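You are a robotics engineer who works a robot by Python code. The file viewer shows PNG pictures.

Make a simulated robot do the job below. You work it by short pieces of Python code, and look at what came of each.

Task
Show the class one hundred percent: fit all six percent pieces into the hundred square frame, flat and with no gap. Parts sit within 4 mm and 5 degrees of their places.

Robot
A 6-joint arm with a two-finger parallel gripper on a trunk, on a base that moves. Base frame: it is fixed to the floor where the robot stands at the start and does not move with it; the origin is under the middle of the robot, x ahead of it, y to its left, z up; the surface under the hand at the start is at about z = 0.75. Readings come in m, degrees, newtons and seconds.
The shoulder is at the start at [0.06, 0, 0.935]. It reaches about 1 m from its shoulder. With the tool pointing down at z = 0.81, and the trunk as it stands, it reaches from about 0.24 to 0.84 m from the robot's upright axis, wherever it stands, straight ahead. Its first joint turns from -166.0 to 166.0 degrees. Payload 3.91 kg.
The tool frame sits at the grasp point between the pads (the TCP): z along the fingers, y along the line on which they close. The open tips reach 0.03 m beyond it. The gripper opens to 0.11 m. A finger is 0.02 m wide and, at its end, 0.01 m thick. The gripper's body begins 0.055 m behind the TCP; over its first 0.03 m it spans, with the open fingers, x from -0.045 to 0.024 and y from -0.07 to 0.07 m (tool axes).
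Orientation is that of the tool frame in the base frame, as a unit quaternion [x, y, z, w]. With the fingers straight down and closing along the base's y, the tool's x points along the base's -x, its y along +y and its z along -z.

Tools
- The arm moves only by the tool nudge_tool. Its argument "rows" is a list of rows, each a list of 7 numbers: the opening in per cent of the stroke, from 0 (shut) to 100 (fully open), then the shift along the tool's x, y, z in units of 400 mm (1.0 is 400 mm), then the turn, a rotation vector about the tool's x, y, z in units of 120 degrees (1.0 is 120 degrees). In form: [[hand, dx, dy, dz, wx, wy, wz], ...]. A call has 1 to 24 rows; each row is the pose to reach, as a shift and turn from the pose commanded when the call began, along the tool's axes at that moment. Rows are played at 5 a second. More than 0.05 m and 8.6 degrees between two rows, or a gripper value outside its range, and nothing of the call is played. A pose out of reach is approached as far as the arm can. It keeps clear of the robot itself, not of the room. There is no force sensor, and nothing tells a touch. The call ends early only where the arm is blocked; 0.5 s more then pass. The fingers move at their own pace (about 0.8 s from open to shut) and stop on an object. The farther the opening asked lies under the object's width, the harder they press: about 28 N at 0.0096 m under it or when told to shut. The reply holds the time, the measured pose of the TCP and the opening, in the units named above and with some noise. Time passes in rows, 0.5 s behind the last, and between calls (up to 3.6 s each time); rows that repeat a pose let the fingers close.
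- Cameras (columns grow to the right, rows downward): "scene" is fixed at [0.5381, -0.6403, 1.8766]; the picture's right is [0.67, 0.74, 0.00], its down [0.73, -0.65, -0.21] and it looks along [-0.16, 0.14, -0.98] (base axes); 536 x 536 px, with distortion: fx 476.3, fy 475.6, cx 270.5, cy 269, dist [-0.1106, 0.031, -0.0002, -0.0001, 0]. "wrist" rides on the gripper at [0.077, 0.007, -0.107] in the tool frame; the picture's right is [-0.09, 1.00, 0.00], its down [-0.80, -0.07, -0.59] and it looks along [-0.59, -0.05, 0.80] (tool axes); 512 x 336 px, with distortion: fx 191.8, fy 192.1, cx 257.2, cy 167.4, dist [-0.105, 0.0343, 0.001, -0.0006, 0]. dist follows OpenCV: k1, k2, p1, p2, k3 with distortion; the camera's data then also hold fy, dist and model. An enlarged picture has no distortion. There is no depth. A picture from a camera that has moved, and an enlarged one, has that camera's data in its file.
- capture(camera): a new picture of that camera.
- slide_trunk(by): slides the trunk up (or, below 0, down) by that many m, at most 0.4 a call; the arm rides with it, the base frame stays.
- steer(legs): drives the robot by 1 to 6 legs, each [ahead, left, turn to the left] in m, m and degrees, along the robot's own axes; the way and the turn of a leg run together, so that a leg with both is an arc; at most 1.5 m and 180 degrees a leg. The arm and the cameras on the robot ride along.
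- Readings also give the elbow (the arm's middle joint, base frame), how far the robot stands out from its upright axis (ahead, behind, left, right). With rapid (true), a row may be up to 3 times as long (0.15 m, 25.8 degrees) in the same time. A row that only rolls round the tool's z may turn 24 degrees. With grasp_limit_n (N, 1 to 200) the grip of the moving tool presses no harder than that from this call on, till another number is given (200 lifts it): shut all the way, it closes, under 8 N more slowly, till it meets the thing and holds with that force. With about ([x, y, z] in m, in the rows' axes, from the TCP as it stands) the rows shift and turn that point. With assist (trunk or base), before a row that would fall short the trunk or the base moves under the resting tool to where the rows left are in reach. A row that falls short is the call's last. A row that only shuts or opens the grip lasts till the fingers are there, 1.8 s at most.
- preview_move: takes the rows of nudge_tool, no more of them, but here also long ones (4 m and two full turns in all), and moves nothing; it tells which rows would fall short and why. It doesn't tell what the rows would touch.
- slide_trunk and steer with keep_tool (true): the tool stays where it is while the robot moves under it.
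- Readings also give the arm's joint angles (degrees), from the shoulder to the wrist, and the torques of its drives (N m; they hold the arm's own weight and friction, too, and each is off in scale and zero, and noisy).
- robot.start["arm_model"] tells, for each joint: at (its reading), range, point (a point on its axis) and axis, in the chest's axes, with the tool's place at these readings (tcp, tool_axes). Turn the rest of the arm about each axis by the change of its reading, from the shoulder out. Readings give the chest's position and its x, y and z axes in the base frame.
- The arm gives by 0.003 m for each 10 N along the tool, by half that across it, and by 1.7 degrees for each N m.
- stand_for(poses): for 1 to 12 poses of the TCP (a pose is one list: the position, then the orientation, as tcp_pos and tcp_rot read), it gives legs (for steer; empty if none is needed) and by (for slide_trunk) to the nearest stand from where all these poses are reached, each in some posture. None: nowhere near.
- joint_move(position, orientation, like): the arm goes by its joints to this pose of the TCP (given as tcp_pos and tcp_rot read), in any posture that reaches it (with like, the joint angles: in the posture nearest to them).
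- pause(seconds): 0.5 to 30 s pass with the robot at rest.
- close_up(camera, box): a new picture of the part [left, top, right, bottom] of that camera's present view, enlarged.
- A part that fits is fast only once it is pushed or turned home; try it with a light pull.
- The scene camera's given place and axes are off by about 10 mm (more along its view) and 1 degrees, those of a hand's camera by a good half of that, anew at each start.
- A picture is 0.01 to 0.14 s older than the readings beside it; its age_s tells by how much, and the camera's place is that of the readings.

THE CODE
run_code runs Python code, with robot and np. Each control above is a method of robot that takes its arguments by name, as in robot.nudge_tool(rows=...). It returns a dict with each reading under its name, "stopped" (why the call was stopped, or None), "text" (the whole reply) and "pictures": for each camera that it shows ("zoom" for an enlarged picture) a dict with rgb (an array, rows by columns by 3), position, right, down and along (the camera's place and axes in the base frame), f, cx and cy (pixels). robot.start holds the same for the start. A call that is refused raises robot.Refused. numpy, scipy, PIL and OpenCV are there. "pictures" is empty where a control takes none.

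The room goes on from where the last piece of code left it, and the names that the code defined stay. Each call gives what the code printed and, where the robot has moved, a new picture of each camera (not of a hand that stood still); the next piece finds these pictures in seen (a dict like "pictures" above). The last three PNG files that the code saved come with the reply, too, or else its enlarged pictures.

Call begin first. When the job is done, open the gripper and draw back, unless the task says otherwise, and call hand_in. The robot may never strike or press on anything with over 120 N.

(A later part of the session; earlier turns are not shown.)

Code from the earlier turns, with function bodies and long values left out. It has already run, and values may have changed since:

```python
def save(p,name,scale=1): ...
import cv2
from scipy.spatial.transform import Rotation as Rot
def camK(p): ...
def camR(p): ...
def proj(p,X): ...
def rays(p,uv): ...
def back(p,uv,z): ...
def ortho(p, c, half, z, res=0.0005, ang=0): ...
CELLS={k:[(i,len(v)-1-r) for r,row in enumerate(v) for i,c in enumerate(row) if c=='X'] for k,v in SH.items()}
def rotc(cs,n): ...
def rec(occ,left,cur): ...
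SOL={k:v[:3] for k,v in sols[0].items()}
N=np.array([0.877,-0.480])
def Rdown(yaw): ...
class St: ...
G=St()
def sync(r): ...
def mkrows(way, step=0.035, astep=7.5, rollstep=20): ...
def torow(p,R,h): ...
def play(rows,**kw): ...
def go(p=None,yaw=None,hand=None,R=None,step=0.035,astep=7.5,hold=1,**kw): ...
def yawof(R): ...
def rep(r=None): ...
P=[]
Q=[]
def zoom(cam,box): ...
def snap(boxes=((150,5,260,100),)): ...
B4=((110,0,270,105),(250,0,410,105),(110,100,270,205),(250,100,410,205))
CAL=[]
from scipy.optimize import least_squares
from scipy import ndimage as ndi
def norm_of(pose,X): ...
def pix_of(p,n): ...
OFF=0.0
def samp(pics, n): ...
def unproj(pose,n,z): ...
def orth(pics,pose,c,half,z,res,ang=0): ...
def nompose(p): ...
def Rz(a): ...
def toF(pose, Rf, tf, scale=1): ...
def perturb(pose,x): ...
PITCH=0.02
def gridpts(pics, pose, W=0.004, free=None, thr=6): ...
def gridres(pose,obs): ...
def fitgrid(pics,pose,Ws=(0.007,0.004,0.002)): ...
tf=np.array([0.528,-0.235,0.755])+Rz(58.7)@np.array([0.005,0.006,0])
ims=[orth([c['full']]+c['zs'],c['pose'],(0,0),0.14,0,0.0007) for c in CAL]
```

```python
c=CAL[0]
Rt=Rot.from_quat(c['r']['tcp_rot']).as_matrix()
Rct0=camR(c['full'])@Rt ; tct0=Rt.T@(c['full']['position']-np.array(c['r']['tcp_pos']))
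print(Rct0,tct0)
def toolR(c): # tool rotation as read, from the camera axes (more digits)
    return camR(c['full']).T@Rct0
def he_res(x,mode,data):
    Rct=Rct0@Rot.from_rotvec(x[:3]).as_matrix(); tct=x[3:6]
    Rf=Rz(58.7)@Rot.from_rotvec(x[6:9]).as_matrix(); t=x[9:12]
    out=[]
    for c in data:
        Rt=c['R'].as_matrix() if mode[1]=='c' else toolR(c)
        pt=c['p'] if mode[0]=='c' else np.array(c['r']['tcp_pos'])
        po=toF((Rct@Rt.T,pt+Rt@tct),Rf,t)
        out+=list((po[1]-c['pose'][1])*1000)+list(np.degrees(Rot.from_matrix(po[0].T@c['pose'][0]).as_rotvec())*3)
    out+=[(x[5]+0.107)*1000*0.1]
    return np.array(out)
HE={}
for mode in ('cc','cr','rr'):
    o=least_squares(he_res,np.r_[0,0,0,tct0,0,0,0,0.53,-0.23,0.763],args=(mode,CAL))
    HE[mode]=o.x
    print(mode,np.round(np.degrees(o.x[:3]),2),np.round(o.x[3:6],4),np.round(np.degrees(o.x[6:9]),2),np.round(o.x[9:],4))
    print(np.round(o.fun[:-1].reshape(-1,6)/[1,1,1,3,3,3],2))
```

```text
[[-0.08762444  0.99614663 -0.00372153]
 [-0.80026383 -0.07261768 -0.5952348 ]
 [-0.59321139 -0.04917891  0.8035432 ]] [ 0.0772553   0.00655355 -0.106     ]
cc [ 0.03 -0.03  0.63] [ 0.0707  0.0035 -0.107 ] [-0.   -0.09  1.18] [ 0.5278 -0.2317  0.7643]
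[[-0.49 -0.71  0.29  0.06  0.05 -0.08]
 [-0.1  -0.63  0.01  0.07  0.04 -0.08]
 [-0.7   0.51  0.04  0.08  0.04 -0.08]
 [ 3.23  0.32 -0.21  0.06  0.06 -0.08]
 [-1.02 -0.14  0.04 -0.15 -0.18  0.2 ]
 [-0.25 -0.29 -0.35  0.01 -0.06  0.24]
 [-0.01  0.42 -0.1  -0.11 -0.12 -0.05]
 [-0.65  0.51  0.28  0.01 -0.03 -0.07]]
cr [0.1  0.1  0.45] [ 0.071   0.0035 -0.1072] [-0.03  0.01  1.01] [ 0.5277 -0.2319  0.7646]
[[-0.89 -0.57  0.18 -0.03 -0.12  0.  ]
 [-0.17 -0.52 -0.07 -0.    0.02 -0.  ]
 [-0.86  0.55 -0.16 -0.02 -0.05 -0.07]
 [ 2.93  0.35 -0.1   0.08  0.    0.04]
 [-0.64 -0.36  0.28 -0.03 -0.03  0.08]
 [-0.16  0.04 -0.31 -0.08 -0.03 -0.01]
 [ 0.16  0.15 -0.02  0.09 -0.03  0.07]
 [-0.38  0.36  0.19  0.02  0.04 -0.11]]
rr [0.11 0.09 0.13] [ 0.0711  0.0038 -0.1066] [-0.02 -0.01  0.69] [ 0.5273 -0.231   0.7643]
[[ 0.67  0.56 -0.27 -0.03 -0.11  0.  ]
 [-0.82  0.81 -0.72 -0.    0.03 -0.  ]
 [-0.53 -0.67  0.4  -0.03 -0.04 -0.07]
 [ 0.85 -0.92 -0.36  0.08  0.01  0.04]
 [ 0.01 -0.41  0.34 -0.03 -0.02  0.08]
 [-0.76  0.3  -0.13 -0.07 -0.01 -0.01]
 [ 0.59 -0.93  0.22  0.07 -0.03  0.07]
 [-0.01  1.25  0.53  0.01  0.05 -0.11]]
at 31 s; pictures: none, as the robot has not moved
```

```python
x=HE['cr']; RCT=Rct0@Rot.from_rotvec((HE['cr'][:3]+HE['rr'][:3])/2).as_matrix(); TCT=np.array([0.071,0.0036,-0.107])
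RF=Rz(58.7+0.85); TF=np.array([0.5275,-0.2315,0.7644])
zl=zoom('wrist',(130,118,215,174)); zr=zoom('wrist',(310,110,395,166))
save(np.vstack([zl['rgb'],zr['rgb']]),'tips.png',2)
c=CAL[5]
a=orth([c['full']]+c['zs'],c['pose'],(-0.09,-0.09),0.04,0,0.0001)
b=orth([c['full']]+c['zs'],c['pose'],(0.09,-0.09),0.04,0,0.0001)
save(np.hstack([a,b]),'corner.png')
```

```text
at 31 s; pictures: tips.png, corner.png
```

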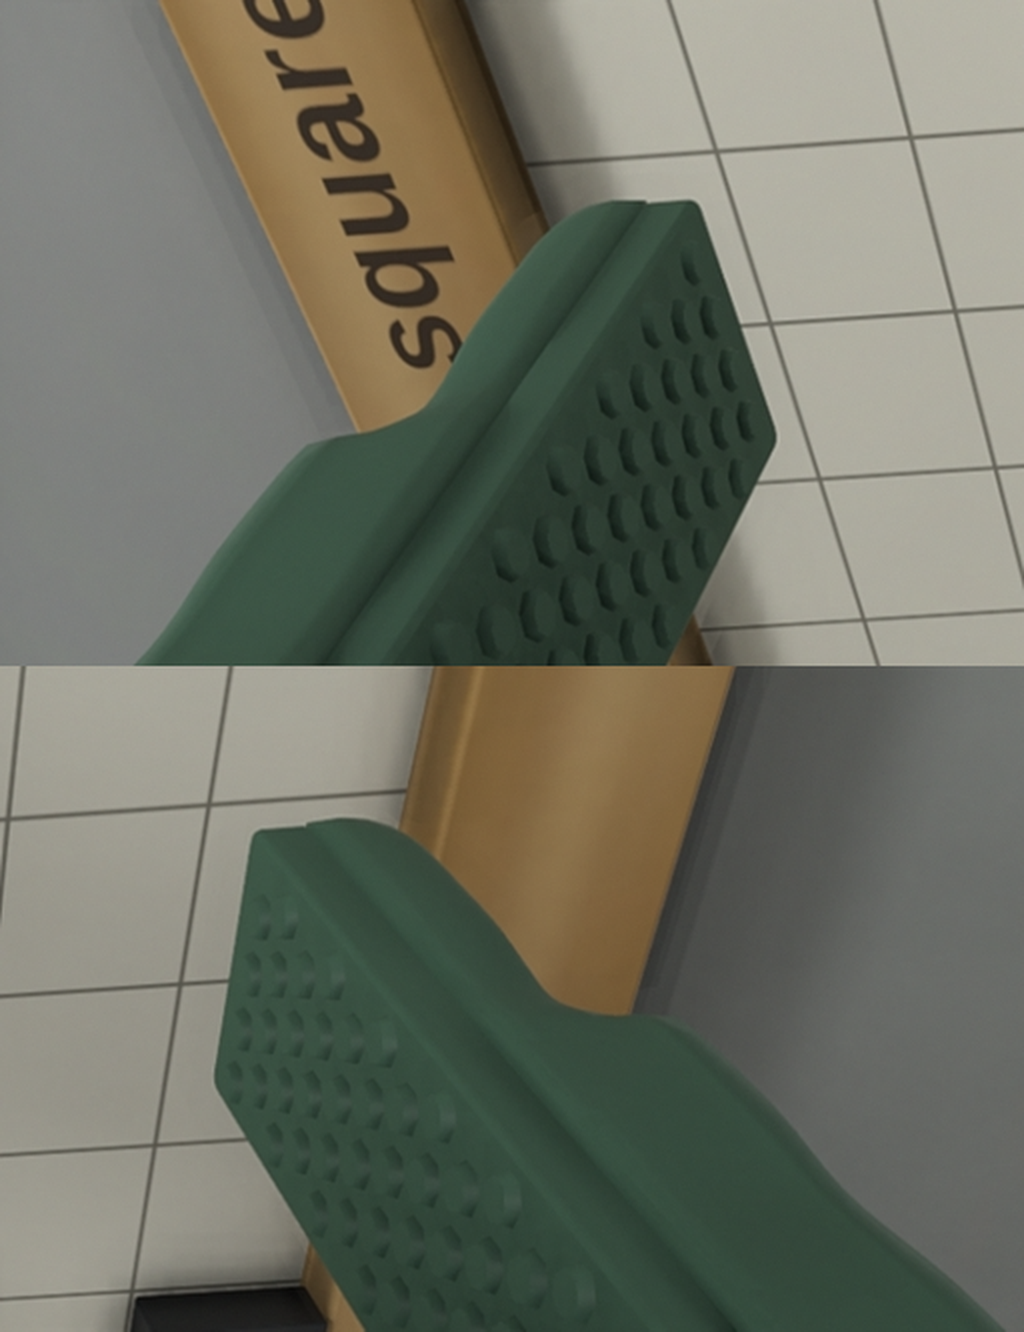

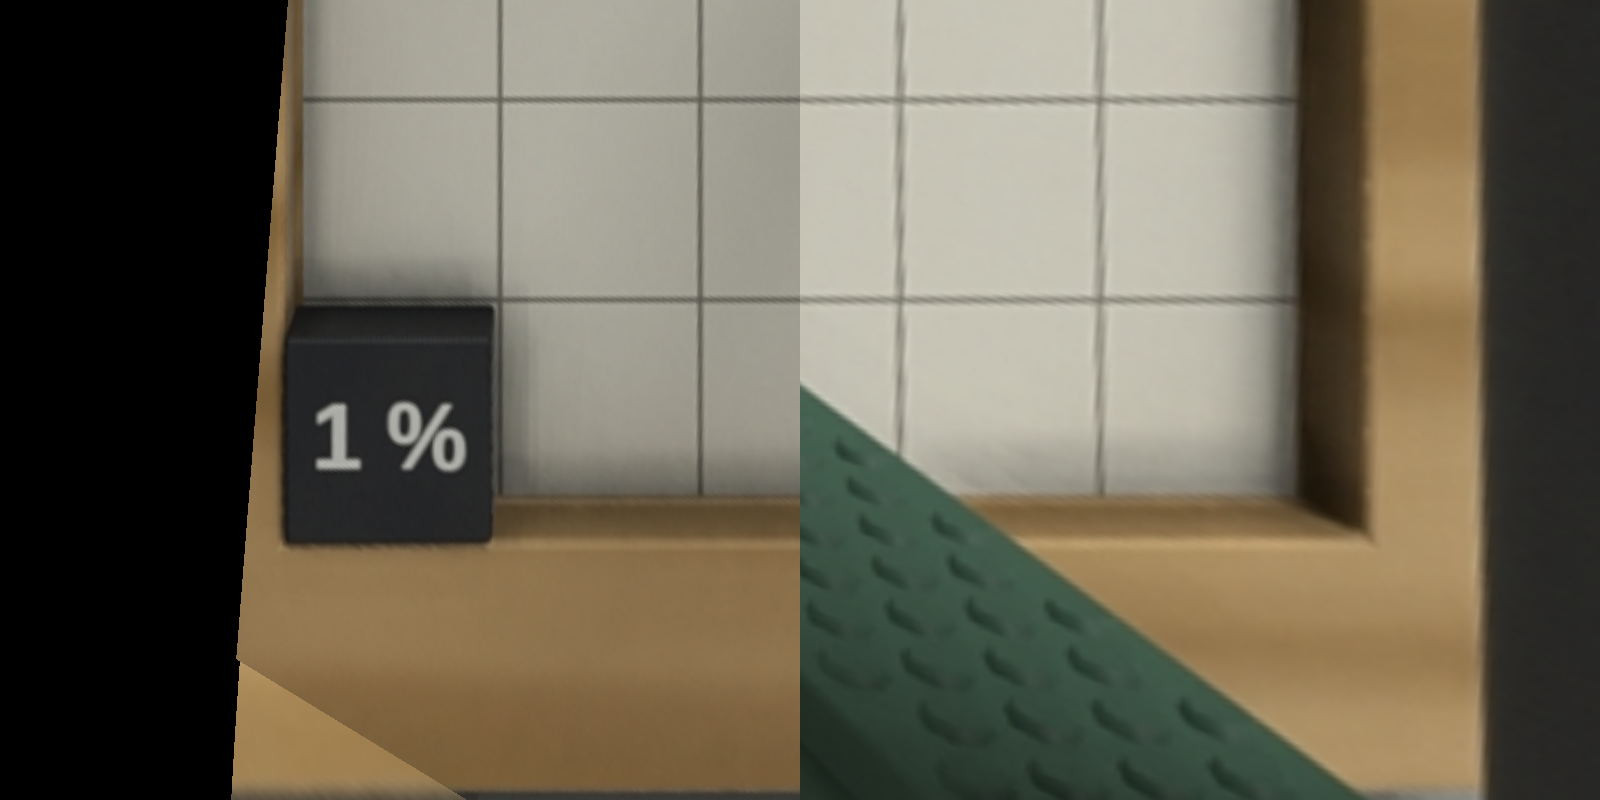

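```python
def nrm(p,uv):
    uv=np.atleast_2d(uv).astype(float); fx,fy,cx,cy,d=camK(p)
    K=np.array([[fx,0,cx],[0,fy,cy],[0,0,1.]])
    return cv2.undistortPointsIter(uv.reshape(-1,1,2),K,d,None,None,(3,100,1e-10)).reshape(-1,2)
L=nrm(zl,(np.array([(698,200),(778,440)])+.5)/2-.5); Rr=nrm(zr,(np.array([(252,164),(212,416)])+.5)/2-.5)
for zt in (0.028,0.03,0.032):
    print(zt,np.round(unproj((RCT,TCT),np.r_[L,Rr],zt)*1000,1).tolist())
go([0.528,-0.235,0.88],-30)
go([0.40,-0.90,0.88],-30,hold=2); rep()
z=zoom('wrist',(170,40,350,160))
```

```text
0.028 [[8.7, -56.1, 28.0], [-10.9, -56.2, 28.0], [9.1, 56.1, 28.0], [-10.5, 56.2, 28.0]]
0.03 [[7.8, -57.0, 30.0], [-12.1, -57.0, 30.0], [8.1, 56.9, 30.0], [-11.7, 57.0, 30.0]]
0.032 [[6.8, -57.9, 32.0], [-13.4, -57.9, 32.0], [7.2, 57.7, 32.0], [-12.9, 57.7, 32.0]]
t 39.4 tcp [0.4017, -0.8985, 0.8807] err mm [1.7 1.5 0.7] yaw -29.91 roterr [0.06 0.22 0.09] grip 0.1101 J [19.1, 63.5, 0.0, 31.9, -0.1, 84.5, -14.3]
at 39 s; pictures: scene, wrist, 102_zoom.png
```

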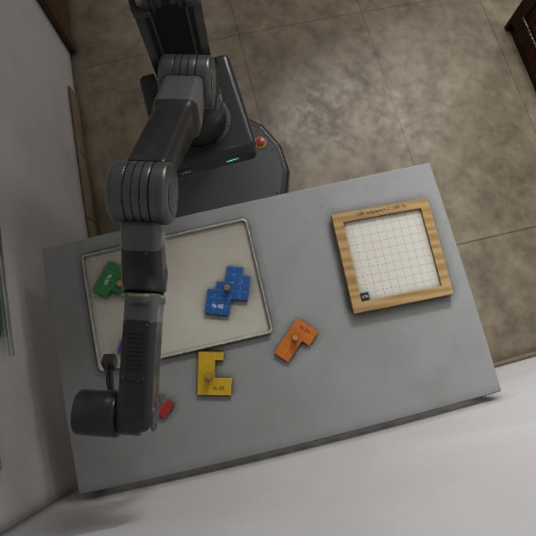

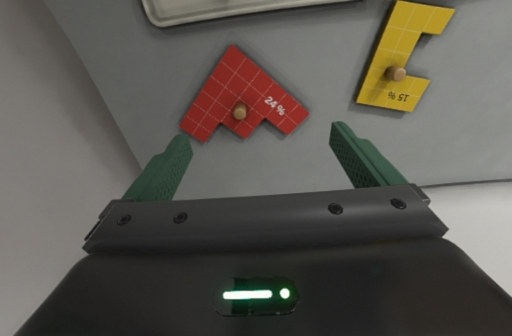

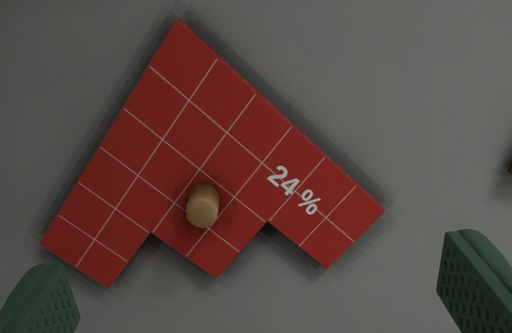

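```python
TCT=np.array([0.071,0.0036,-0.1035]); TF=np.array([0.5275,-0.2315,0.7609])
def campose(sn,mode='r'):
    Rt=toolR(sn); pt=np.array(sn['r']['tcp_pos']) if mode=='r' else sn['p']
    return (RCT@Rt.T,pt+Rt@TCT)
HUE={'red':(0,8),'orange':(11,5),'yellow':(24,5),'green':(68,14),'blue':(108,10),'purple':(136,12)}
def cmask(im,k):
    hsv=cv2.cvtColor(im,cv2.COLOR_RGB2HSV).astype(int); h0,dh=HUE[k]
    d=np.abs((hsv[...,0]-h0+90)%180-90)
    smin={'orange':170,'yellow':170,'green':125}.get(k,120)
    return (d<=dh)&(hsv[...,1]>smin)&(hsv[...,2]>25)
def segs(k):
    S=set(CELLS[k]); inn=[];out=[]
    for (i,j) in S:
        if (i+1,j) in S: inn.append((0,i+1,j))
        else: out.append((0,i+1,j,1))
        if (i,j+1) in S: inn.append((1,j+1,i))
        else: out.append((1,j+1,i,1))
        if (i-1,j) not in S: out.append((0,i,j,-1))
        if (i,j-1) not in S: out.append((1,j,i,-1))
    return inn,out
def cen_of(k): return (np.array(CELLS[k])+.5).mean(0)*PITCH
def coarse(pics,pose,k,c,z,half=0.12,angs=np.arange(0,360,2.)):
    res=0.001; im=orth(pics,pose,c,half,z,res); m=cmask(im,k).astype(np.float32)*2-0.6
    best=(-1e9,)
    n=161;g=(np.arange(n)-80)*res;U,V=np.meshgrid(g,-g); cc=cen_of(k)
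    occ=np.zeros((40,40),bool)
    for i,j in CELLS[k]: occ[i+15,j+15]=True
    for a in angs:
        ca,sa=np.cos(np.radians(a)),np.sin(np.radians(a))
        t=occ[np.floor((U*ca+V*sa+cc[0])/PITCH).astype(int)+15,np.floor((-U*sa+V*ca+cc[1])/PITCH).astype(int)+15].astype(np.float32)
        sc=cv2.filter2D(m,-1,t,borderType=cv2.BORDER_CONSTANT); iy,ix=np.unravel_index(sc.argmax(),sc.shape)
        if sc.max()>best[0]: best=(sc.max(),a,ix,iy)
    _,a,ix,iy=best; nn=im.shape[0]
    p=np.array([c[0]+(ix-(nn-1)/2)*res,c[1]-(iy-(nn-1)/2)*res,z])
    return Rz(a),p-Rz(a)@np.r_[cc,0]
def piecepts(pics,pose,k,W):
    obs=[]; off=np.arange(-W,W+1e-9,0.0001); al=np.linspace(-0.0012,0.0012,7)
    for ax,a,b in segs(k)[0]:
        ss=np.array([(b+f)*PITCH for f in (0.2,0.35,0.5,0.65,0.8)])
        X=np.zeros((len(ss),len(al),len(off),3))
        X[...,ax]=a*PITCH+off[None,None,:]; X[...,1-ax]=ss[:,None,None]+al[None,:,None]
        v,ok=samp(pics,norm_of(pose,X).reshape(-1,len(off),2)); v=v.reshape(len(ss),len(al),len(off),3).mean(1); ok=ok.reshape(len(ss),-1).all(1)
        cm=cmask(np.clip(v,0,255).astype(np.uint8),k)
        for q in range(len(ss)):
            if not ok[q] or cm[q].mean()<0.45: continue
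            g=v[q].mean(-1); rid=-ndi.gaussian_filter1d(g,2.5,order=2,mode='nearest'); i=rid.argmax()
            if i<8 or i>len(off)-9: continue
            if not (cm[q,i-8] and cm[q,i+8]): continue
            if g[i]-max(g[i-8],g[i+8])<6: continue
            d=0.5*(rid[i-1]-rid[i+1])/(rid[i-1]-2*rid[i]+rid[i+1])
            Y=np.zeros(3);Y[ax]=a*PITCH+off[i]+d*0.0001;Y[1-ax]=ss[q]
            obs.append([ax,a*PITCH,*norm_of(pose,Y)])
    return np.array(obs).reshape(-1,4)
def fitpiece(pics,pose,k,Ws=(0.006,0.003,0.0016,0.0016)):
    # pose: camera in piece coords
    cc=np.r_[cen_of(k),0]
    def pert(po,x):
        R=Rot.from_rotvec(x[:3]).as_matrix()
        return (po[0]@R,R.T@(po[1]-cc-x[3:6])+cc)
    for n,W in enumerate(Ws):
        obs=piecepts(pics,pose,k,W)
        wt=np.array([100,100,0,0,0,100]) if n==0 else np.array([0.3,0.3,0,0,0,0.3])
        o=least_squares(lambda x:np.r_[gridres(pert(pose,x),obs),x*wt],np.zeros(6),loss='cauchy',f_scale=1 if n==0 else 0.3 if n==1 else 0.06,x_scale=[1,1,1,.1,.1,.1])
        pose=pert(pose,o.x)
    return pose,obs,gridres(pose,obs)
def objpose(camW,camO):
    # pose of object (R,t) in W
    R=camW[0].T@camO[0]; return R,camW[1]-R@camO[1]
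def descr(R,t,k):
    c=R@np.r_[cen_of(k),0]+t
    return 'centroid %s ang %.2f tilt %s'%(np.round(c*1000,2),np.degrees(np.arctan2(R[1,0],R[0,0])),np.round(np.degrees(R[:2,2]),2))
def boxes_for(pose,X,full,maxw=150,pad=6):
    uv=pix_of(full,norm_of(pose,X)); l,t=np.maximum(uv.min(0)-pad,0); r,b=np.minimum(uv.max(0)+pad,[512,215])
    maxh=maxw*336/512
    nx=int(np.ceil((r-l)/(maxw-8))); ny=int(np.ceil((b-t)/(maxh-8))); out=[]
    for i in range(nx):
        for j in range(ny):
            out.append((max(0,l+(r-l)*i/nx-4),max(0,t+(b-t)*j/ny-4),min(512,l+(r-l)*(i+1)/nx+4),t+(b-t)*(j+1)/ny+4))
    return out
def corners(k): return np.array([((i+a)*PITCH,(j+b)*PITCH,0) for i,j in CELLS[k] for a in (0,1) for b in (0,1)])
def look(k,c,z=0.76):
    sn=snap(()); cw=campose(sn)
    R,t=coarse([sn['full']],cw,k,c,z)
    po=toF(cw,R,t)
    sn['zs']=[zoom('wrist',b) for b in boxes_for(po,corners(k),sn['full'],110)]
    po,obs,res=fitpiece(sn['zs'],po,k); sn['pp']=po
    R,t=objpose(cw,po); sn['obj']=(R,t)
    print(k,len(res),'mad %.3f'%np.median(np.abs(res)),descr(R,t,k))
    return sn
sn=look('red',(0.39,-0.91))
save(orth([sn['full']]+sn['zs'],sn['pp'],(0.06,0.06),0.07,0,0.00014),'p.png')
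print(sn['pp'][1])
```

```text
red 166 mad 0.005 centroid [ 393.19 -920.2   755.1 ] ang 15.90 tilt [0.04 0.03]
[0.01434572 0.145316   0.22945174]
at 40 s; pictures: scene, wrist, p.png
```

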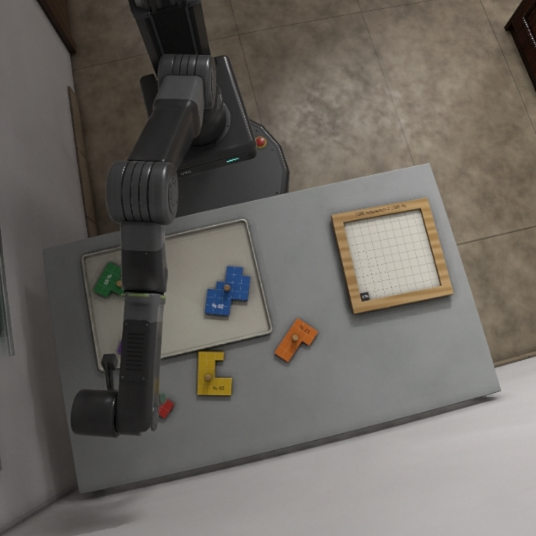

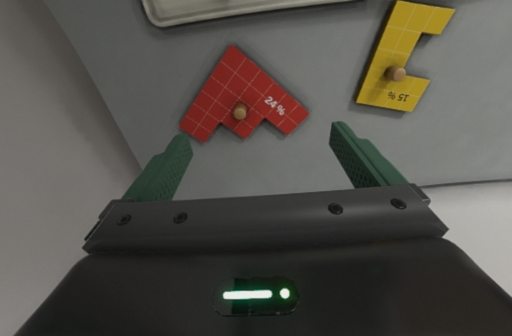

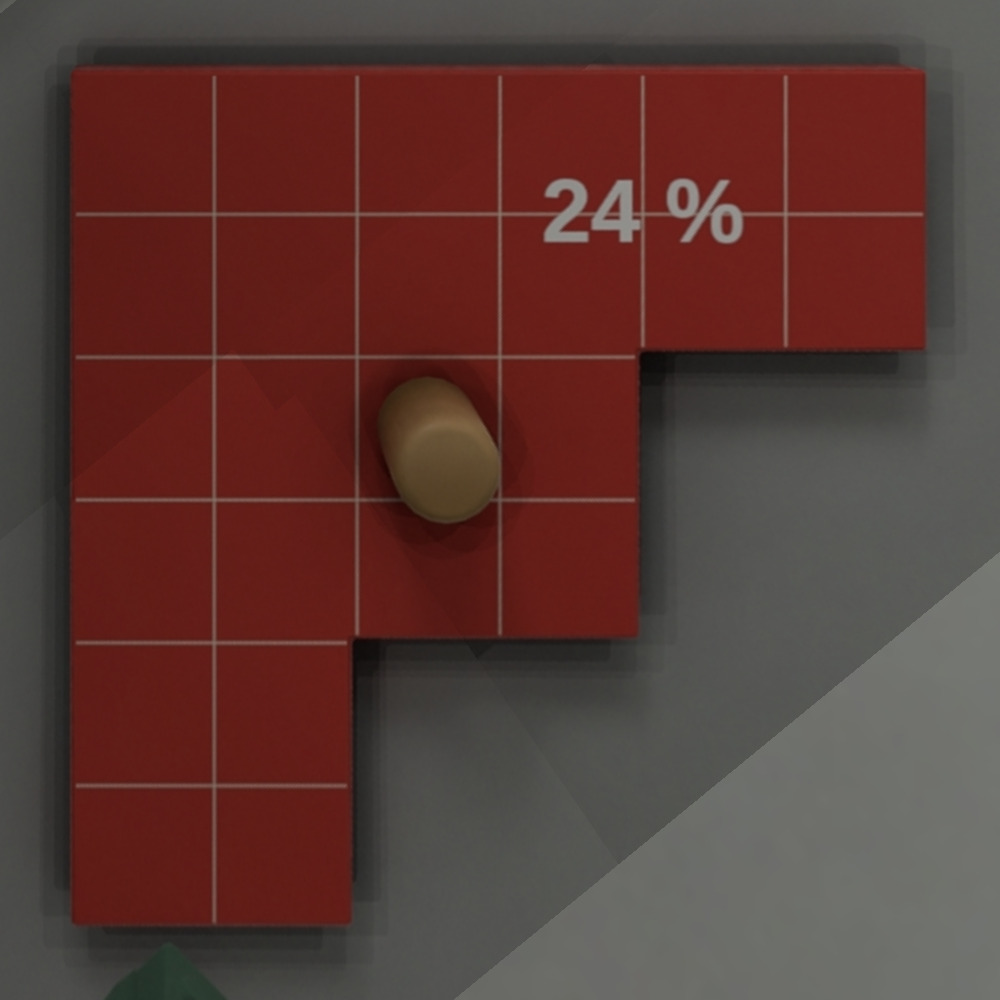

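```python
SUR={'red':sn}
APP={'green':(0.145,-0.768),'purple':(0.269,-0.83),'yellow':(0.454,-0.743),'blue':(0.331,-0.59),'orange':(0.526,-0.546)}
ims=[]
for k in ['purple','green','blue','yellow','orange']:
    c=np.array(APP[k]); go([*(c+N*0.03),0.87],-30,hold=2)
    SUR[k]=sn=look(k,c,0.757)
    ims.append(orth([sn['full']]+sn['zs'],sn['pp'],(0.06,0.06),0.07,0,0.00028)); print(sn['pp'][1])
sn=SUR['red'];ims.append(orth([sn['full']]+sn['zs'],sn['pp'],(0.06,0.06),0.07,0,0.00028))
save(np.vstack([np.hstack(ims[:3]),np.hstack(ims[3:])]),'p.png')
```

```text
purple 55 mad 0.010 centroid [ 270.15 -835.55  758.66] ang 32.90 tilt [-0.82  1.43]
[0.01433927 0.07599449 0.21765769]
green 109 mad 0.003 centroid [ 146.43 -773.93  759.29] ang 22.59 tilt [-0.09  0.05]
[0.03599062 0.0854631  0.21395269]
blue 131 mad 0.013 centroid [ 332.03 -591.92  759.98] ang 43.25 tilt [ 0.06 -0.04]
[0.04359655 0.09915728 0.21552633]
yellow 88 mad 0.004 centroid [ 457.17 -749.13  755.84] ang 48.09 tilt [-0.03  0.04]
[0.03087825 0.09092482 0.21939254]
orange 70 mad 0.014 centroid [ 524.06 -544.22  754.63] ang 14.65 tilt [0.34 0.8 ]
[-1.04541873e-04  8.46030817e-02  2.17446226e-01]
at 52 s; pictures: scene, wrist, p.png
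```

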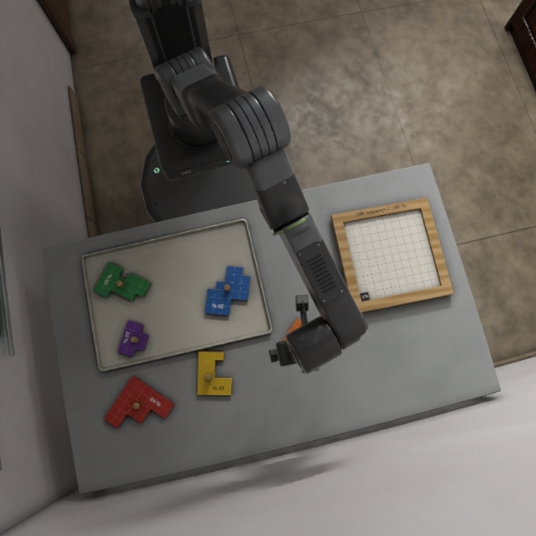

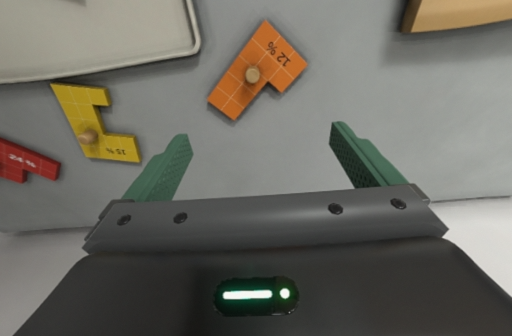

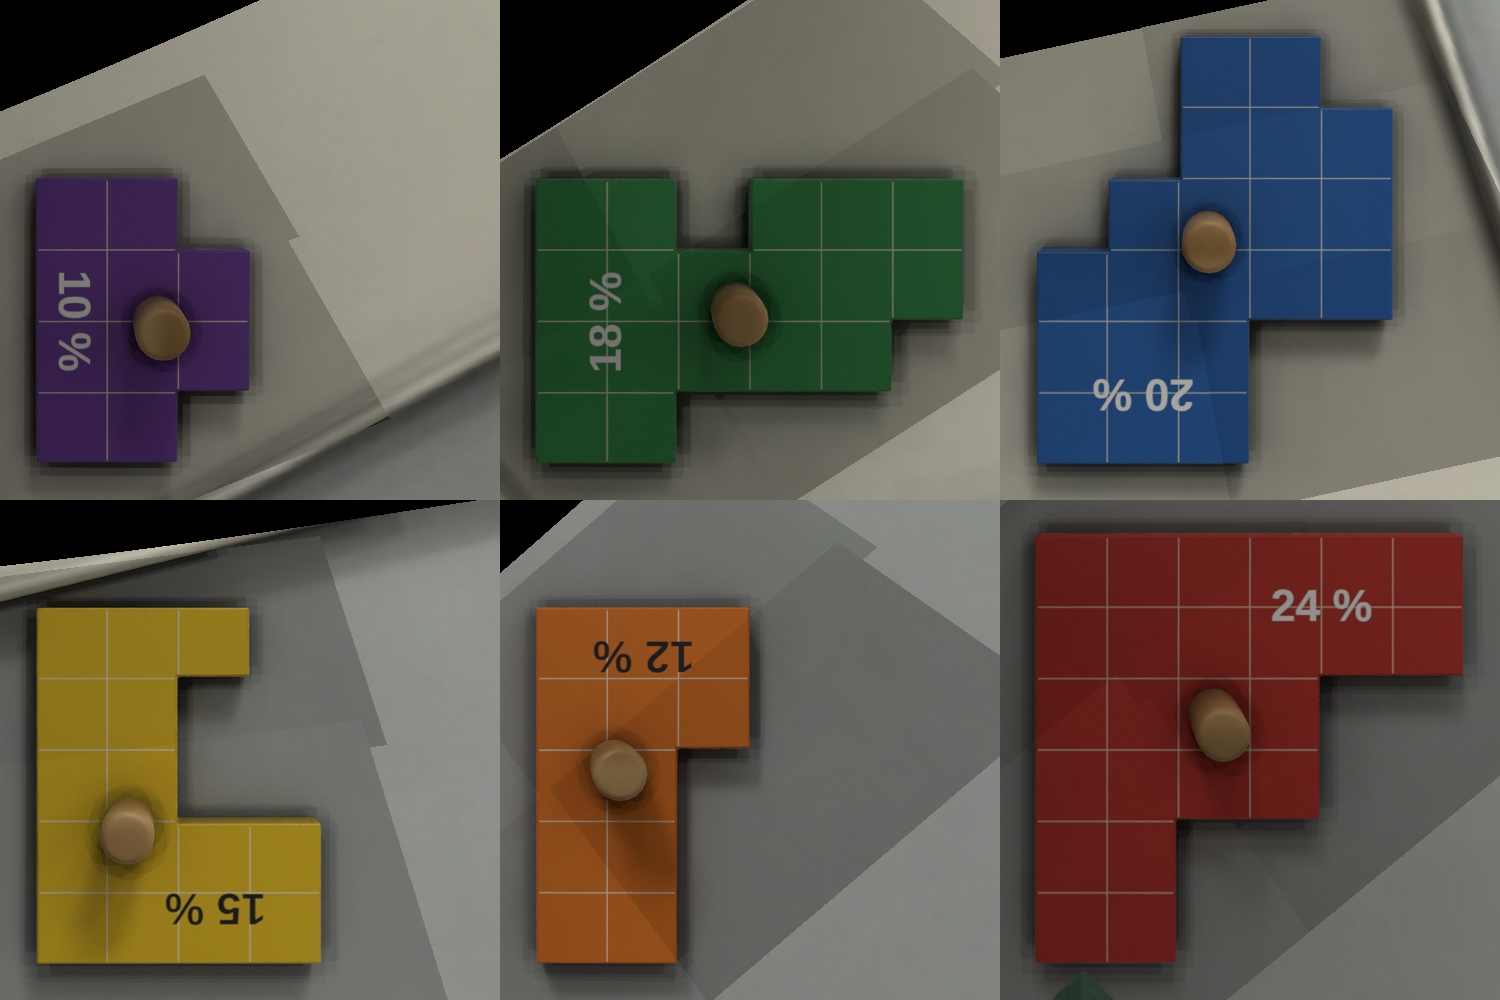

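```python
K0={'purple':(0.0342,0.0395),'green':(0.0565,0.043),'blue':(0.0483,0.0635),'yellow':(0.026,0.039),'orange':(0.022,0.056),'red':(0.05,0.07)}
KN={};ims=[]
for k,sn in SUR.items():
    res=0.0001;half=0.016;c=K0[k]
    im=orth(sn['zs'],sn['pp'],c,half,0,res)
    f=im.astype(float); ch=f/(f.sum(-1,keepdims=True)+1)
    n=im.shape[0]; kc=ch[n//2-10:n//2+10,n//2-10:n//2+10].mean((0,1))
    cm=cmask(im,k); cm[30:-30,30:-30]=False; pc=np.median(ch[cm],0)
    w=np.clip(((ch-pc)@(kc-pc))/((kc-pc)@(kc-pc)),0,1)
    m=(ndi.gaussian_filter(w,1.5)>0.35); lab,_=ndi.label(ndi.binary_opening(m,iterations=6)); m=ndi.binary_fill_holes(lab==lab[n//2,n//2])
    cs=max(cv2.findContours(m.astype(np.uint8),cv2.RETR_EXTERNAL,cv2.CHAIN_APPROX_NONE)[0],key=len)[:,0,:]
    P=np.c_[c[0]+(cs[:,0]-(n-1)/2)*res,c[1]-(cs[:,1]-(n-1)/2)*res]; C=sn['pp'][1]
    def fr(x):
        d=[]
        for h in np.linspace(0,x[3],9):
            sc=C[2]/(C[2]-h); d.append(np.linalg.norm(P-(C[:2]+(x[:2]-C[:2])*sc),axis=1)-x[2]*sc)
        return np.r_[np.min(d,0)*1000,(x[3]-0.016)*1000]
    o=least_squares(fr,[*c,0.007,0.016],loss='cauchy',f_scale=0.15,x_scale=0.001)
    KN[k]=o.x[:2]; print(k,np.round(o.x*1000,2),'centroid',cen_of(k)*1000,np.median(np.abs(o.fun)))
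    im=im.copy(); im[cs[:,1],cs[:,0]]=255; ims.append(im)
save(np.hstack(ims),'p.png')
def target(k):
    n,dx,dy=SOL[k]; return Rz(90*n),np.array([dx*PITCH-0.1,dy*PITCH-0.1,0.0])
for k in SUR:
    R,t=SUR[k]['obj']; a=np.degrees(np.arctan2(R[1,0],R[0,0])); Rt_,tt=target(k)
    d=(59.55+90*SOL[k][0]-a+180)%360-180
    kw=R@np.r_[KN[k],0]+t; kf=Rt_@np.r_[KN[k],0]+tt
    print(k,'delta %.1f'%d,'knob now',np.round(kw,4),'in frame',np.round(kf*1000,1),'base',np.round(RF@kf+TF,3))
```

```text
red [49.96 70.06  7.09 16.32] centroid [46.66666667 73.33333333] 0.06364205253220084
purple [34.08 39.79  7.23 16.5 ] centroid [26. 40.] 0.07712738580759569
green [56.01 43.74  7.24 15.39] centroid [53.33333333 45.55555556] 0.04707688049945119
blue [48.17 63.86  7.14 15.49] centroid [50. 57.] 0.0354639623613949
yellow [25.99 39.57  7.14 15.67] centroid [32.66666667 44.66666667] 0.051354905654029184
orange [21.91 55.72  7.13 16.03] centroid [25. 55.] 0.060593292184877266
red delta 43.6 knob now [ 0.3973 -0.9224  0.7551] in frame [-50.   50.1   0. ] base [ 0.459 -0.249  0.761]
purple delta 116.6 knob now [ 0.2771 -0.8313  0.7586] in frame [  0.2 -65.9   0. ] base [ 0.584 -0.265  0.761]
green delta -53.0 knob now [ 0.1496 -0.7746  0.7593] in frame [23.7  4.   0. ] base [ 0.536 -0.209  0.761]
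blue delta -163.7 knob now [ 0.326  -0.5882  0.76  ] in frame [-48.2 -43.9   0. ] base [ 0.541 -0.295  0.761]
yellow delta -168.5 knob now [ 0.4565 -0.7575  0.7558] in frame [74.  60.4  0. ] base [ 0.513 -0.137  0.761]
orange delta -135.1 knob now [ 0.5209 -0.5443  0.7546] in frame [ 78.1 -55.7   0. ] base [ 0.615 -0.192  0.761]
at 52 s; pictures: p.png
```

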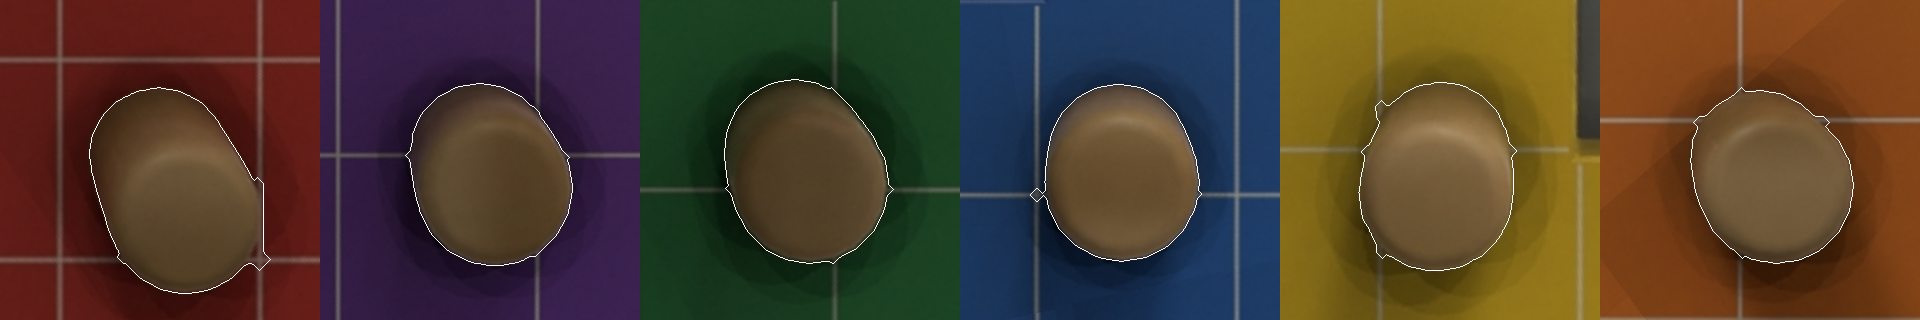

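```python
KN={'red':(50,70),'purple':(34,40),'green':(56,44),'blue':(48,64),'yellow':(26,40),'orange':(22,56)}
KN={k:np.array([v[0]/1000,v[1]/1000,0]) for k,v in KN.items()}
CT=(RCT,TCT)
def zoomfor(po,X,full,maxw=110): return [zoom('wrist',b) for b in boxes_for(po,X,full,maxw)]
def seepiece(k,Rw,tw,Ws=(0.006,0.003,0.0016,0.0016)):
    sn=snap(()); cw=campose(sn); po=toF(cw,Rw,tw)
    sn['zs']=zoomfor(po,corners(k),sn['full'])
    po,obs,res=fitpiece(sn['zs'],po,k,Ws); sn['pp']=po
    sn['obj']=objpose(cw,po); sn['inT']=objpose(CT,po)
    R,t=sn['inT']; sn['knobT']=R@KN[k]+t
    print(k,len(res),'mad %.3f'%np.median(np.abs(res)),descr(*sn['obj'],k),'| knob in tool',np.round(sn['knobT']*1000,2))
    return sn
OPEN=30
def approach(k,yaw):
    R,t=SUR[k]['obj']; kw=R@KN[k]+t
    go([G.p[0],G.p[1],max(G.p[2],0.87)],hold=0)
    go([kw[0],kw[1],0.87],yaw,hand=OPEN,hold=0)
    go([kw[0],kw[1],kw[2]+0.03+0.028],hold=2,step=0.02)
    sn=seepiece(k,R,t)
    d=G.R.apply(sn['knobT']-[0,0,0.03+0.021])
    go(G.p+d,hold=2)
    sn=seepiece(k,*sn['obj']); rep(sn['r'])
    return sn
sn=approach('red',-73.6)
z=zoom('wrist',(190,90,330,182))
```

```text
red 132 mad 0.005 centroid [ 392.41 -921.55  755.51] ang 15.98 tilt [-0.05 -0.02] | knob in tool [-1.82 -3.3  56.39]
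red 134 mad 0.005 centroid [ 393.33 -921.63  755.28] ang 15.98 tilt [0.01 0.01] | knob in tool [ 0.48  0.2  51.22]
t 58.1 tcp [0.3977, -0.9245, 0.8065] err mm [ 3.   0.7 -1.2] yaw -73.42 roterr [0.3  0.21 0.18] grip 0.0329 J [20.8, 70.1, 0.0, 30.3, 0.0, 79.6, 27.5]
at 58 s; pictures: scene, wrist, 163_zoom.png, 164_zoom.png, 165_zoom.png
```

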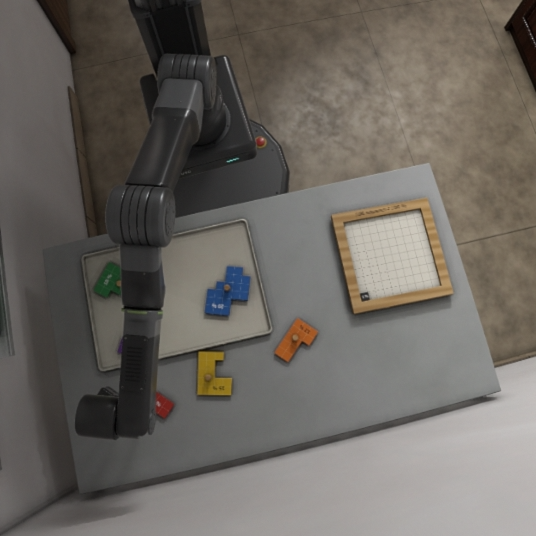

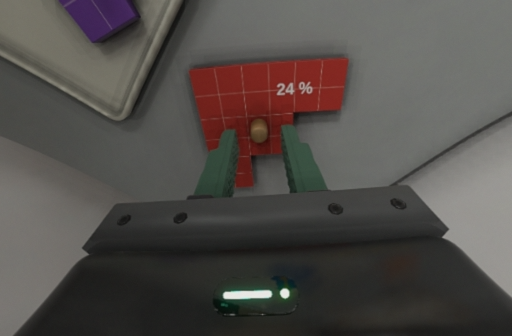

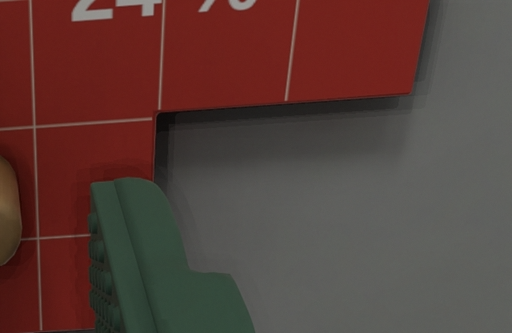

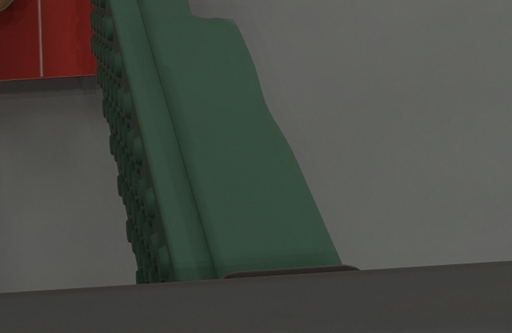

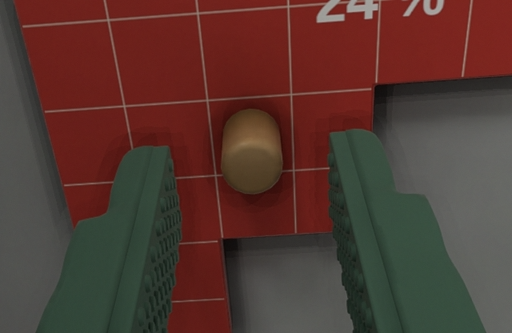

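```python
def grasp(k,sn):
    for it in range(3):
        e=sn['knobT']-[0,0,0.033]
        if np.abs(e).max()<0.0006: break
        go(G.p+G.R.apply(e),hold=2,step=0.01)
        sn=seepiece(k,*sn['obj'],Ws=(0.004,0.002,0.0016))
    r=go(hand=0,hold=3,grasp_limit_n=25); rep()
    sn=seepiece(k,*sn['obj'],Ws=(0.004,0.002,0.0016))
    return sn
def held(k,inT):
    sn=snap(()); cw=campose(sn); po=toF(CT,*inT)
    sn['zs']=zoomfor(po,corners(k),sn['full'])
    po,obs,res=fitpiece(sn['zs'],po,k,(0.004,0.002,0.0016)); sn['pp']=po
    sn['obj']=objpose(cw,po); sn['inT']=objpose(CT,po)
    R,t=sn['inT']; sn['knobT']=R@KN[k]+t
    print(k,len(res),'mad %.3f'%np.median(np.abs(res)),'in tool:',descr(R,t,k),'knob',np.round(sn['knobT']*1000,2))
    return sn
sn=grasp('red',sn)
print(descr(*sn['inT'],'red'))
go(G.p+[0,0,0.025],step=0.01,hold=2)
sn=held('red',sn['inT']); rep(sn['r'])
save(orth([sn['full']]+sn['zs'],sn['pp'],(0.06,0.06),0.08,0,0.0002),'p.png')
```

```text
red 126 mad 0.003 centroid [ 391.59 -918.96  756.21] ang 15.98 tilt [0.08 0.  ] | knob in tool [ 0.11  1.02 32.89]
red 126 mad 0.004 centroid [ 393.09 -920.81  755.99] ang 15.96 tilt [0.03 0.08] | knob in tool [-0.28  0.15 32.61]
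t 62.7 tcp [0.3962, -0.9232, 0.7901] err mm [0.5 1.1 0.5] yaw -73.42 roterr [ 0.02 -0.16  0.18] grip 0.0127 J [20.8, 71.0, 0.0, 31.3, 0.1, 77.6, 27.5]
red 107 mad 0.005 centroid [ 392.06 -921.08  756.74] ang 15.87 tilt [ 0.08 -0.07] | knob in tool [-0.28  0.06 33.37]
centroid [ 3.1  -3.23 33.39] ang 90.69 tilt [ 0.11 -0.18]
red 106 mad 0.004 in tool: centroid [ 3.1  -3.23 33.38] ang 90.71 tilt [ 0.1  -0.15] knob [-0.27  0.06 33.37]
t 64.8 tcp [0.3951, -0.9232, 0.8138] err mm [-0.6  1.1 -0.8] yaw -73.42 roterr [ 0.09 -0.07  0.18] grip 0.0127 J [20.8, 69.4, 0.0, 30.7, 0.1, 79.8, 27.4]
at 65 s; pictures: scene, wrist, p.png
```

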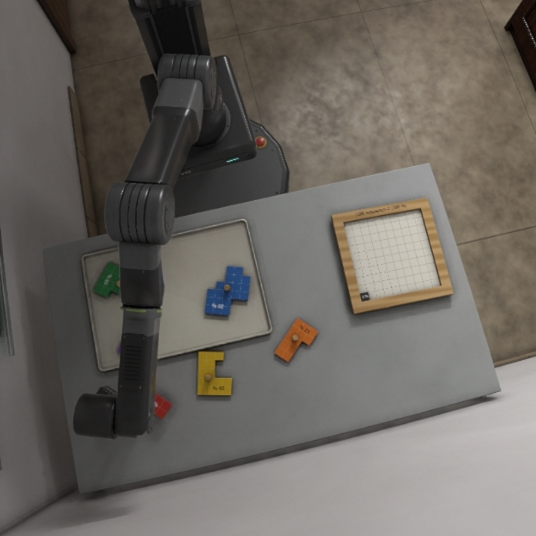

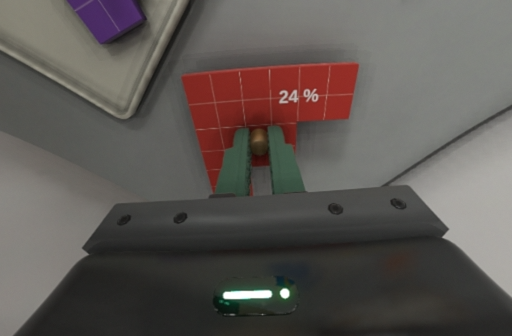

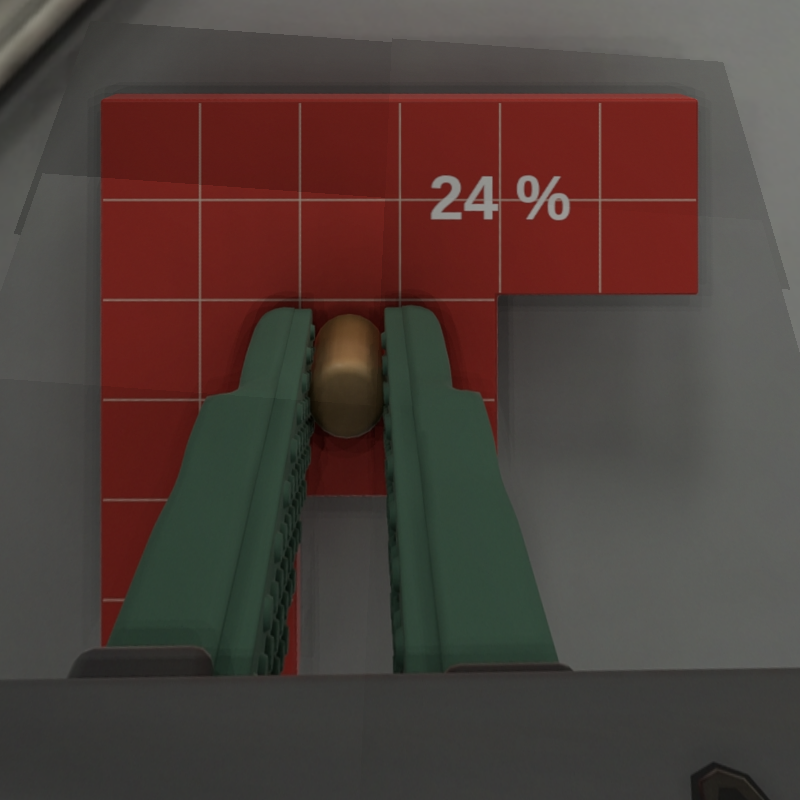

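```python
PLACED={}   # k: (R,t) in frame coords
FB=np.array([(x,y,0) for x in np.linspace(-0.1,0.1,11) for y in np.linspace(-0.1,0.1,11)])
def tool_for(k,inT,ztop,Rf=None,tf=None):
    Rt_,tt=target(k); tt=tt+[0,0,ztop]
    Rw=RF@Rt_; tw=RF@tt+TF
    Rtool=Rw@inT[0].T; yaw=yawof(Rot.from_matrix(Rtool)); Rtool=Rdown(yaw).as_matrix()
    kw=Rw@KN[k]+tw
    return kw-Rtool@(inT[0]@KN[k]+inT[1]),yaw
def visible_boxes(po,full,maxw=130):
    c=(FB-po[1])@po[0].T; n=c[:,:2]/c[:,2:]
    uv=pix_of(full,n); m=(c[:,2]>0)&(np.abs(n).max(1)<1.6)&(uv[:,1]<215)&(uv[:,1]>-15)&(uv[:,0]>-10)&(uv[:,0]<522)
    return boxes_for(po,FB[m],full,maxw)
def locate(sn,po,first=True):
    # camera pose in frame coords from the grid and the pieces already placed
    for it,W in enumerate((0.006,0.003,0.0016) if first else (0.003,0.0016)):
        obs=gridpts(sn['zs'],po,max(W,0.002))
        pobs={k:piecepts(sn['zs'],toF(po,*v),k,W) for k,v in PLACED.items()}
        def f(x):
            p=perturb(po,x)
            return np.concatenate([gridres(p,obs)]+[gridres(toF(p,*PLACED[k]),o)*0.7 for k,o in pobs.items()])
        wt=np.array([30,30,0,0,0,0]) if W>0.005 else np.zeros(6)
        o=least_squares(lambda x:np.r_[f(x),x*wt],np.zeros(6),loss='cauchy',f_scale=1 if W>0.005 else 0.3 if W>0.002 else 0.08,x_scale=[1,1,1,.15,.15,.15])
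        po=perturb(po,o.x)
    gr=gridres(po,obs)
    info='grid %d (%.3f)'%(len(obs),np.median(np.abs(gr)) if len(gr) else 0)+''.join(' %s %d (%.3f)'%(k[0],len(q),np.median(np.abs(gridres(toF(po,*PLACED[k]),q)))) for k,q in pobs.items() if len(q))
    return po,info
def errF(k,R,t):
    Rt_,tt=target(k); dR=R@Rt_.T
    ang=np.degrees(np.arctan2(dR[1,0],dR[0,0]))
    e=(R@KN[k]+t)-(Rt_@KN[k]+tt)
    C=corners(k); E=(C@R.T+t)-(C@Rt_.T+tt)
    return e,ang,np.abs(E[:,:2]).max(),(E[:,2].min(),E[:,2].max()),np.degrees(R[:2,2])
def measure(k,inT,verbose=True):
    sn=snap(()); cw=campose(sn); po=toF(cw,RF,TF)
    sn['zs']=[zoom('wrist',b) for b in visible_boxes(po,sn['full'])]
    pp=toF(CT,*inT)
    zp=zoomfor(pp,corners(k),sn['full'])
    pp,obs,res=fitpiece(zp,pp,k,(0.004,0.002,0.0016)); sn['pp']=pp; sn['inT']=objpose(CT,pp)
    po,info=locate(sn,po); sn['pose']=po
    sn['inF']=objpose(po,pp); e,ang,mx,zr,tilt=errF(k,*sn['inF']); sn['e']=e; sn['ang']=ang; sn['mx']=mx; sn['zr']=zr
    R,t=sn['inT']
    print('%s n%d(%.3f) e'%(k,len(res),np.median(np.abs(res))),np.round(e*1000,2),'ang %.2f max %.2f z %.2f..%.2f'%(ang,mx*1000,zr[0]*1000,zr[1]*1000),'| inT',np.round((R@KN[k]+t)*1000,2),'%.2f'%np.degrees(np.arctan2(R[1,0],R[0,0])),np.round(np.degrees(R[:2,2]),2),'|',info)
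    return sn
def showF(sn,z=0.008,name='f.png',res=0.00025):
    save(orth([sn['full']]+sn['zs'],sn['pose'],(0,0),0.125,z,res),name)
def carry(k,inT):
    p,yaw=tool_for(k,inT,0.028)
    go([G.p[0],G.p[1],0.87],hold=0,step=0.025)
    # turn by the way that keeps the last joint in range
    y0=yawof(G.R); mid=(y0+yaw)/2
    play(mkrows([(((G.p+[p[0],p[1],0.87])/2),Rdown(mid),G.hand,0),([p[0],p[1],0.87],Rdown(yaw),G.hand,1)],0.03,6))
    go(p,step=0.015,hold=2); rep()
    return measure(k,inT)
sn=carry('red',sn['inT']); showF(sn,0)
```

```text
t 73.7 tcp [0.4591, -0.2468, 0.8227] err mm [0.3 2.4 0.4] yaw -29.91 roterr [-0.08  0.14 -0.16] grip 0.0001 J [-43.2, 44.4, 0.0, 80.8, 0.1, 54.8, 47.9]
numpy/_core/fromnumeric.py:3860: RuntimeWarning: Mean of empty slice.
  return _methods._mean(a, axis=axis, dtype=dtype,
numpy/_core/_methods.py:144: RuntimeWarning: invalid value encountered in scalar divide
  ret = ret.dtype.type(ret / rcount)
red n0(nan) e [ 0.29  0.41 28.33] ang -0.18 max 0.57 z 28.20..28.46 | inT [-0.27  0.06 33.37] 90.71 [ 0.1  -0.15] | grid 305 (0.008)
at 74 s; pictures: scene, wrist, f.png
```

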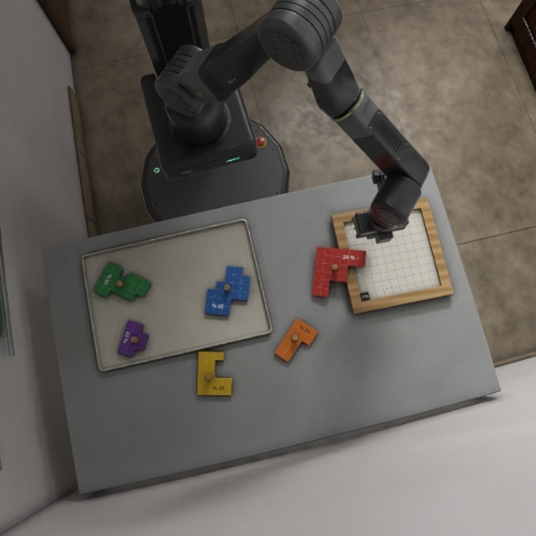

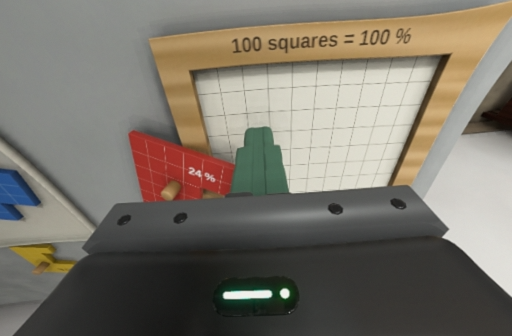

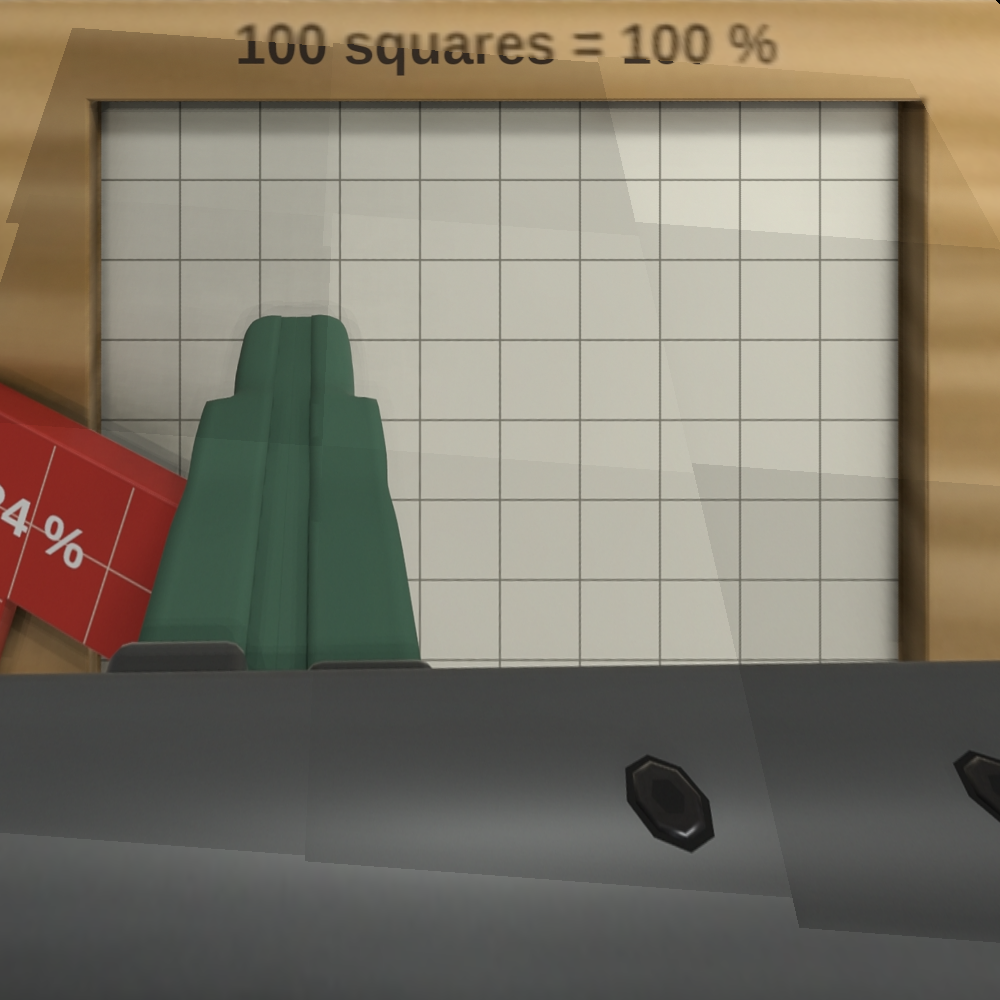

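```python
print(G.last['text'])
go([G.p[0],G.p[1],0.87],hand=100)
go([0.50,-0.37,0.87],-30,hold=2)
z=zoom('scene',(295,215,405,325))
z=zoom('wrist',(170,40,350,160))
```

```text
t: 73.7
tcp_pos: [0.4591, -0.2468, 0.8227]
tcp_rot: [0.258, 0.966, -0.001, -0.001]
grip_width: 0.0001
joint angles: [-43.2, 44.4, 0.0, 80.8, 0.1, 54.8, 47.9]
joint torques: [0.23, -23.16, -0.62, -5.97, -0.86, 0.05, -0.06]
elbow: [0.1862, -0.268, 1.276]
joints allow a turn about the tool's z of: [120.0, -220.0]
trunk travel left (down, up): [-0.35, 0.19]
robot x, y, heading: [-0.1187, -0.3262, -25.0]
stands out: [0.543, 0.28, 0.422, 0.28]
chest position: [-0.1195, -0.3252, 0.9344]
chest axes: [[0.9054, -0.4245, -0.001], [0.4245, 0.9054, -0.0013], [0.0014, 0.0007, 1.0]]
at 77 s; pictures: scene, wrist, 228_zoom.png, 229_zoom.png
```

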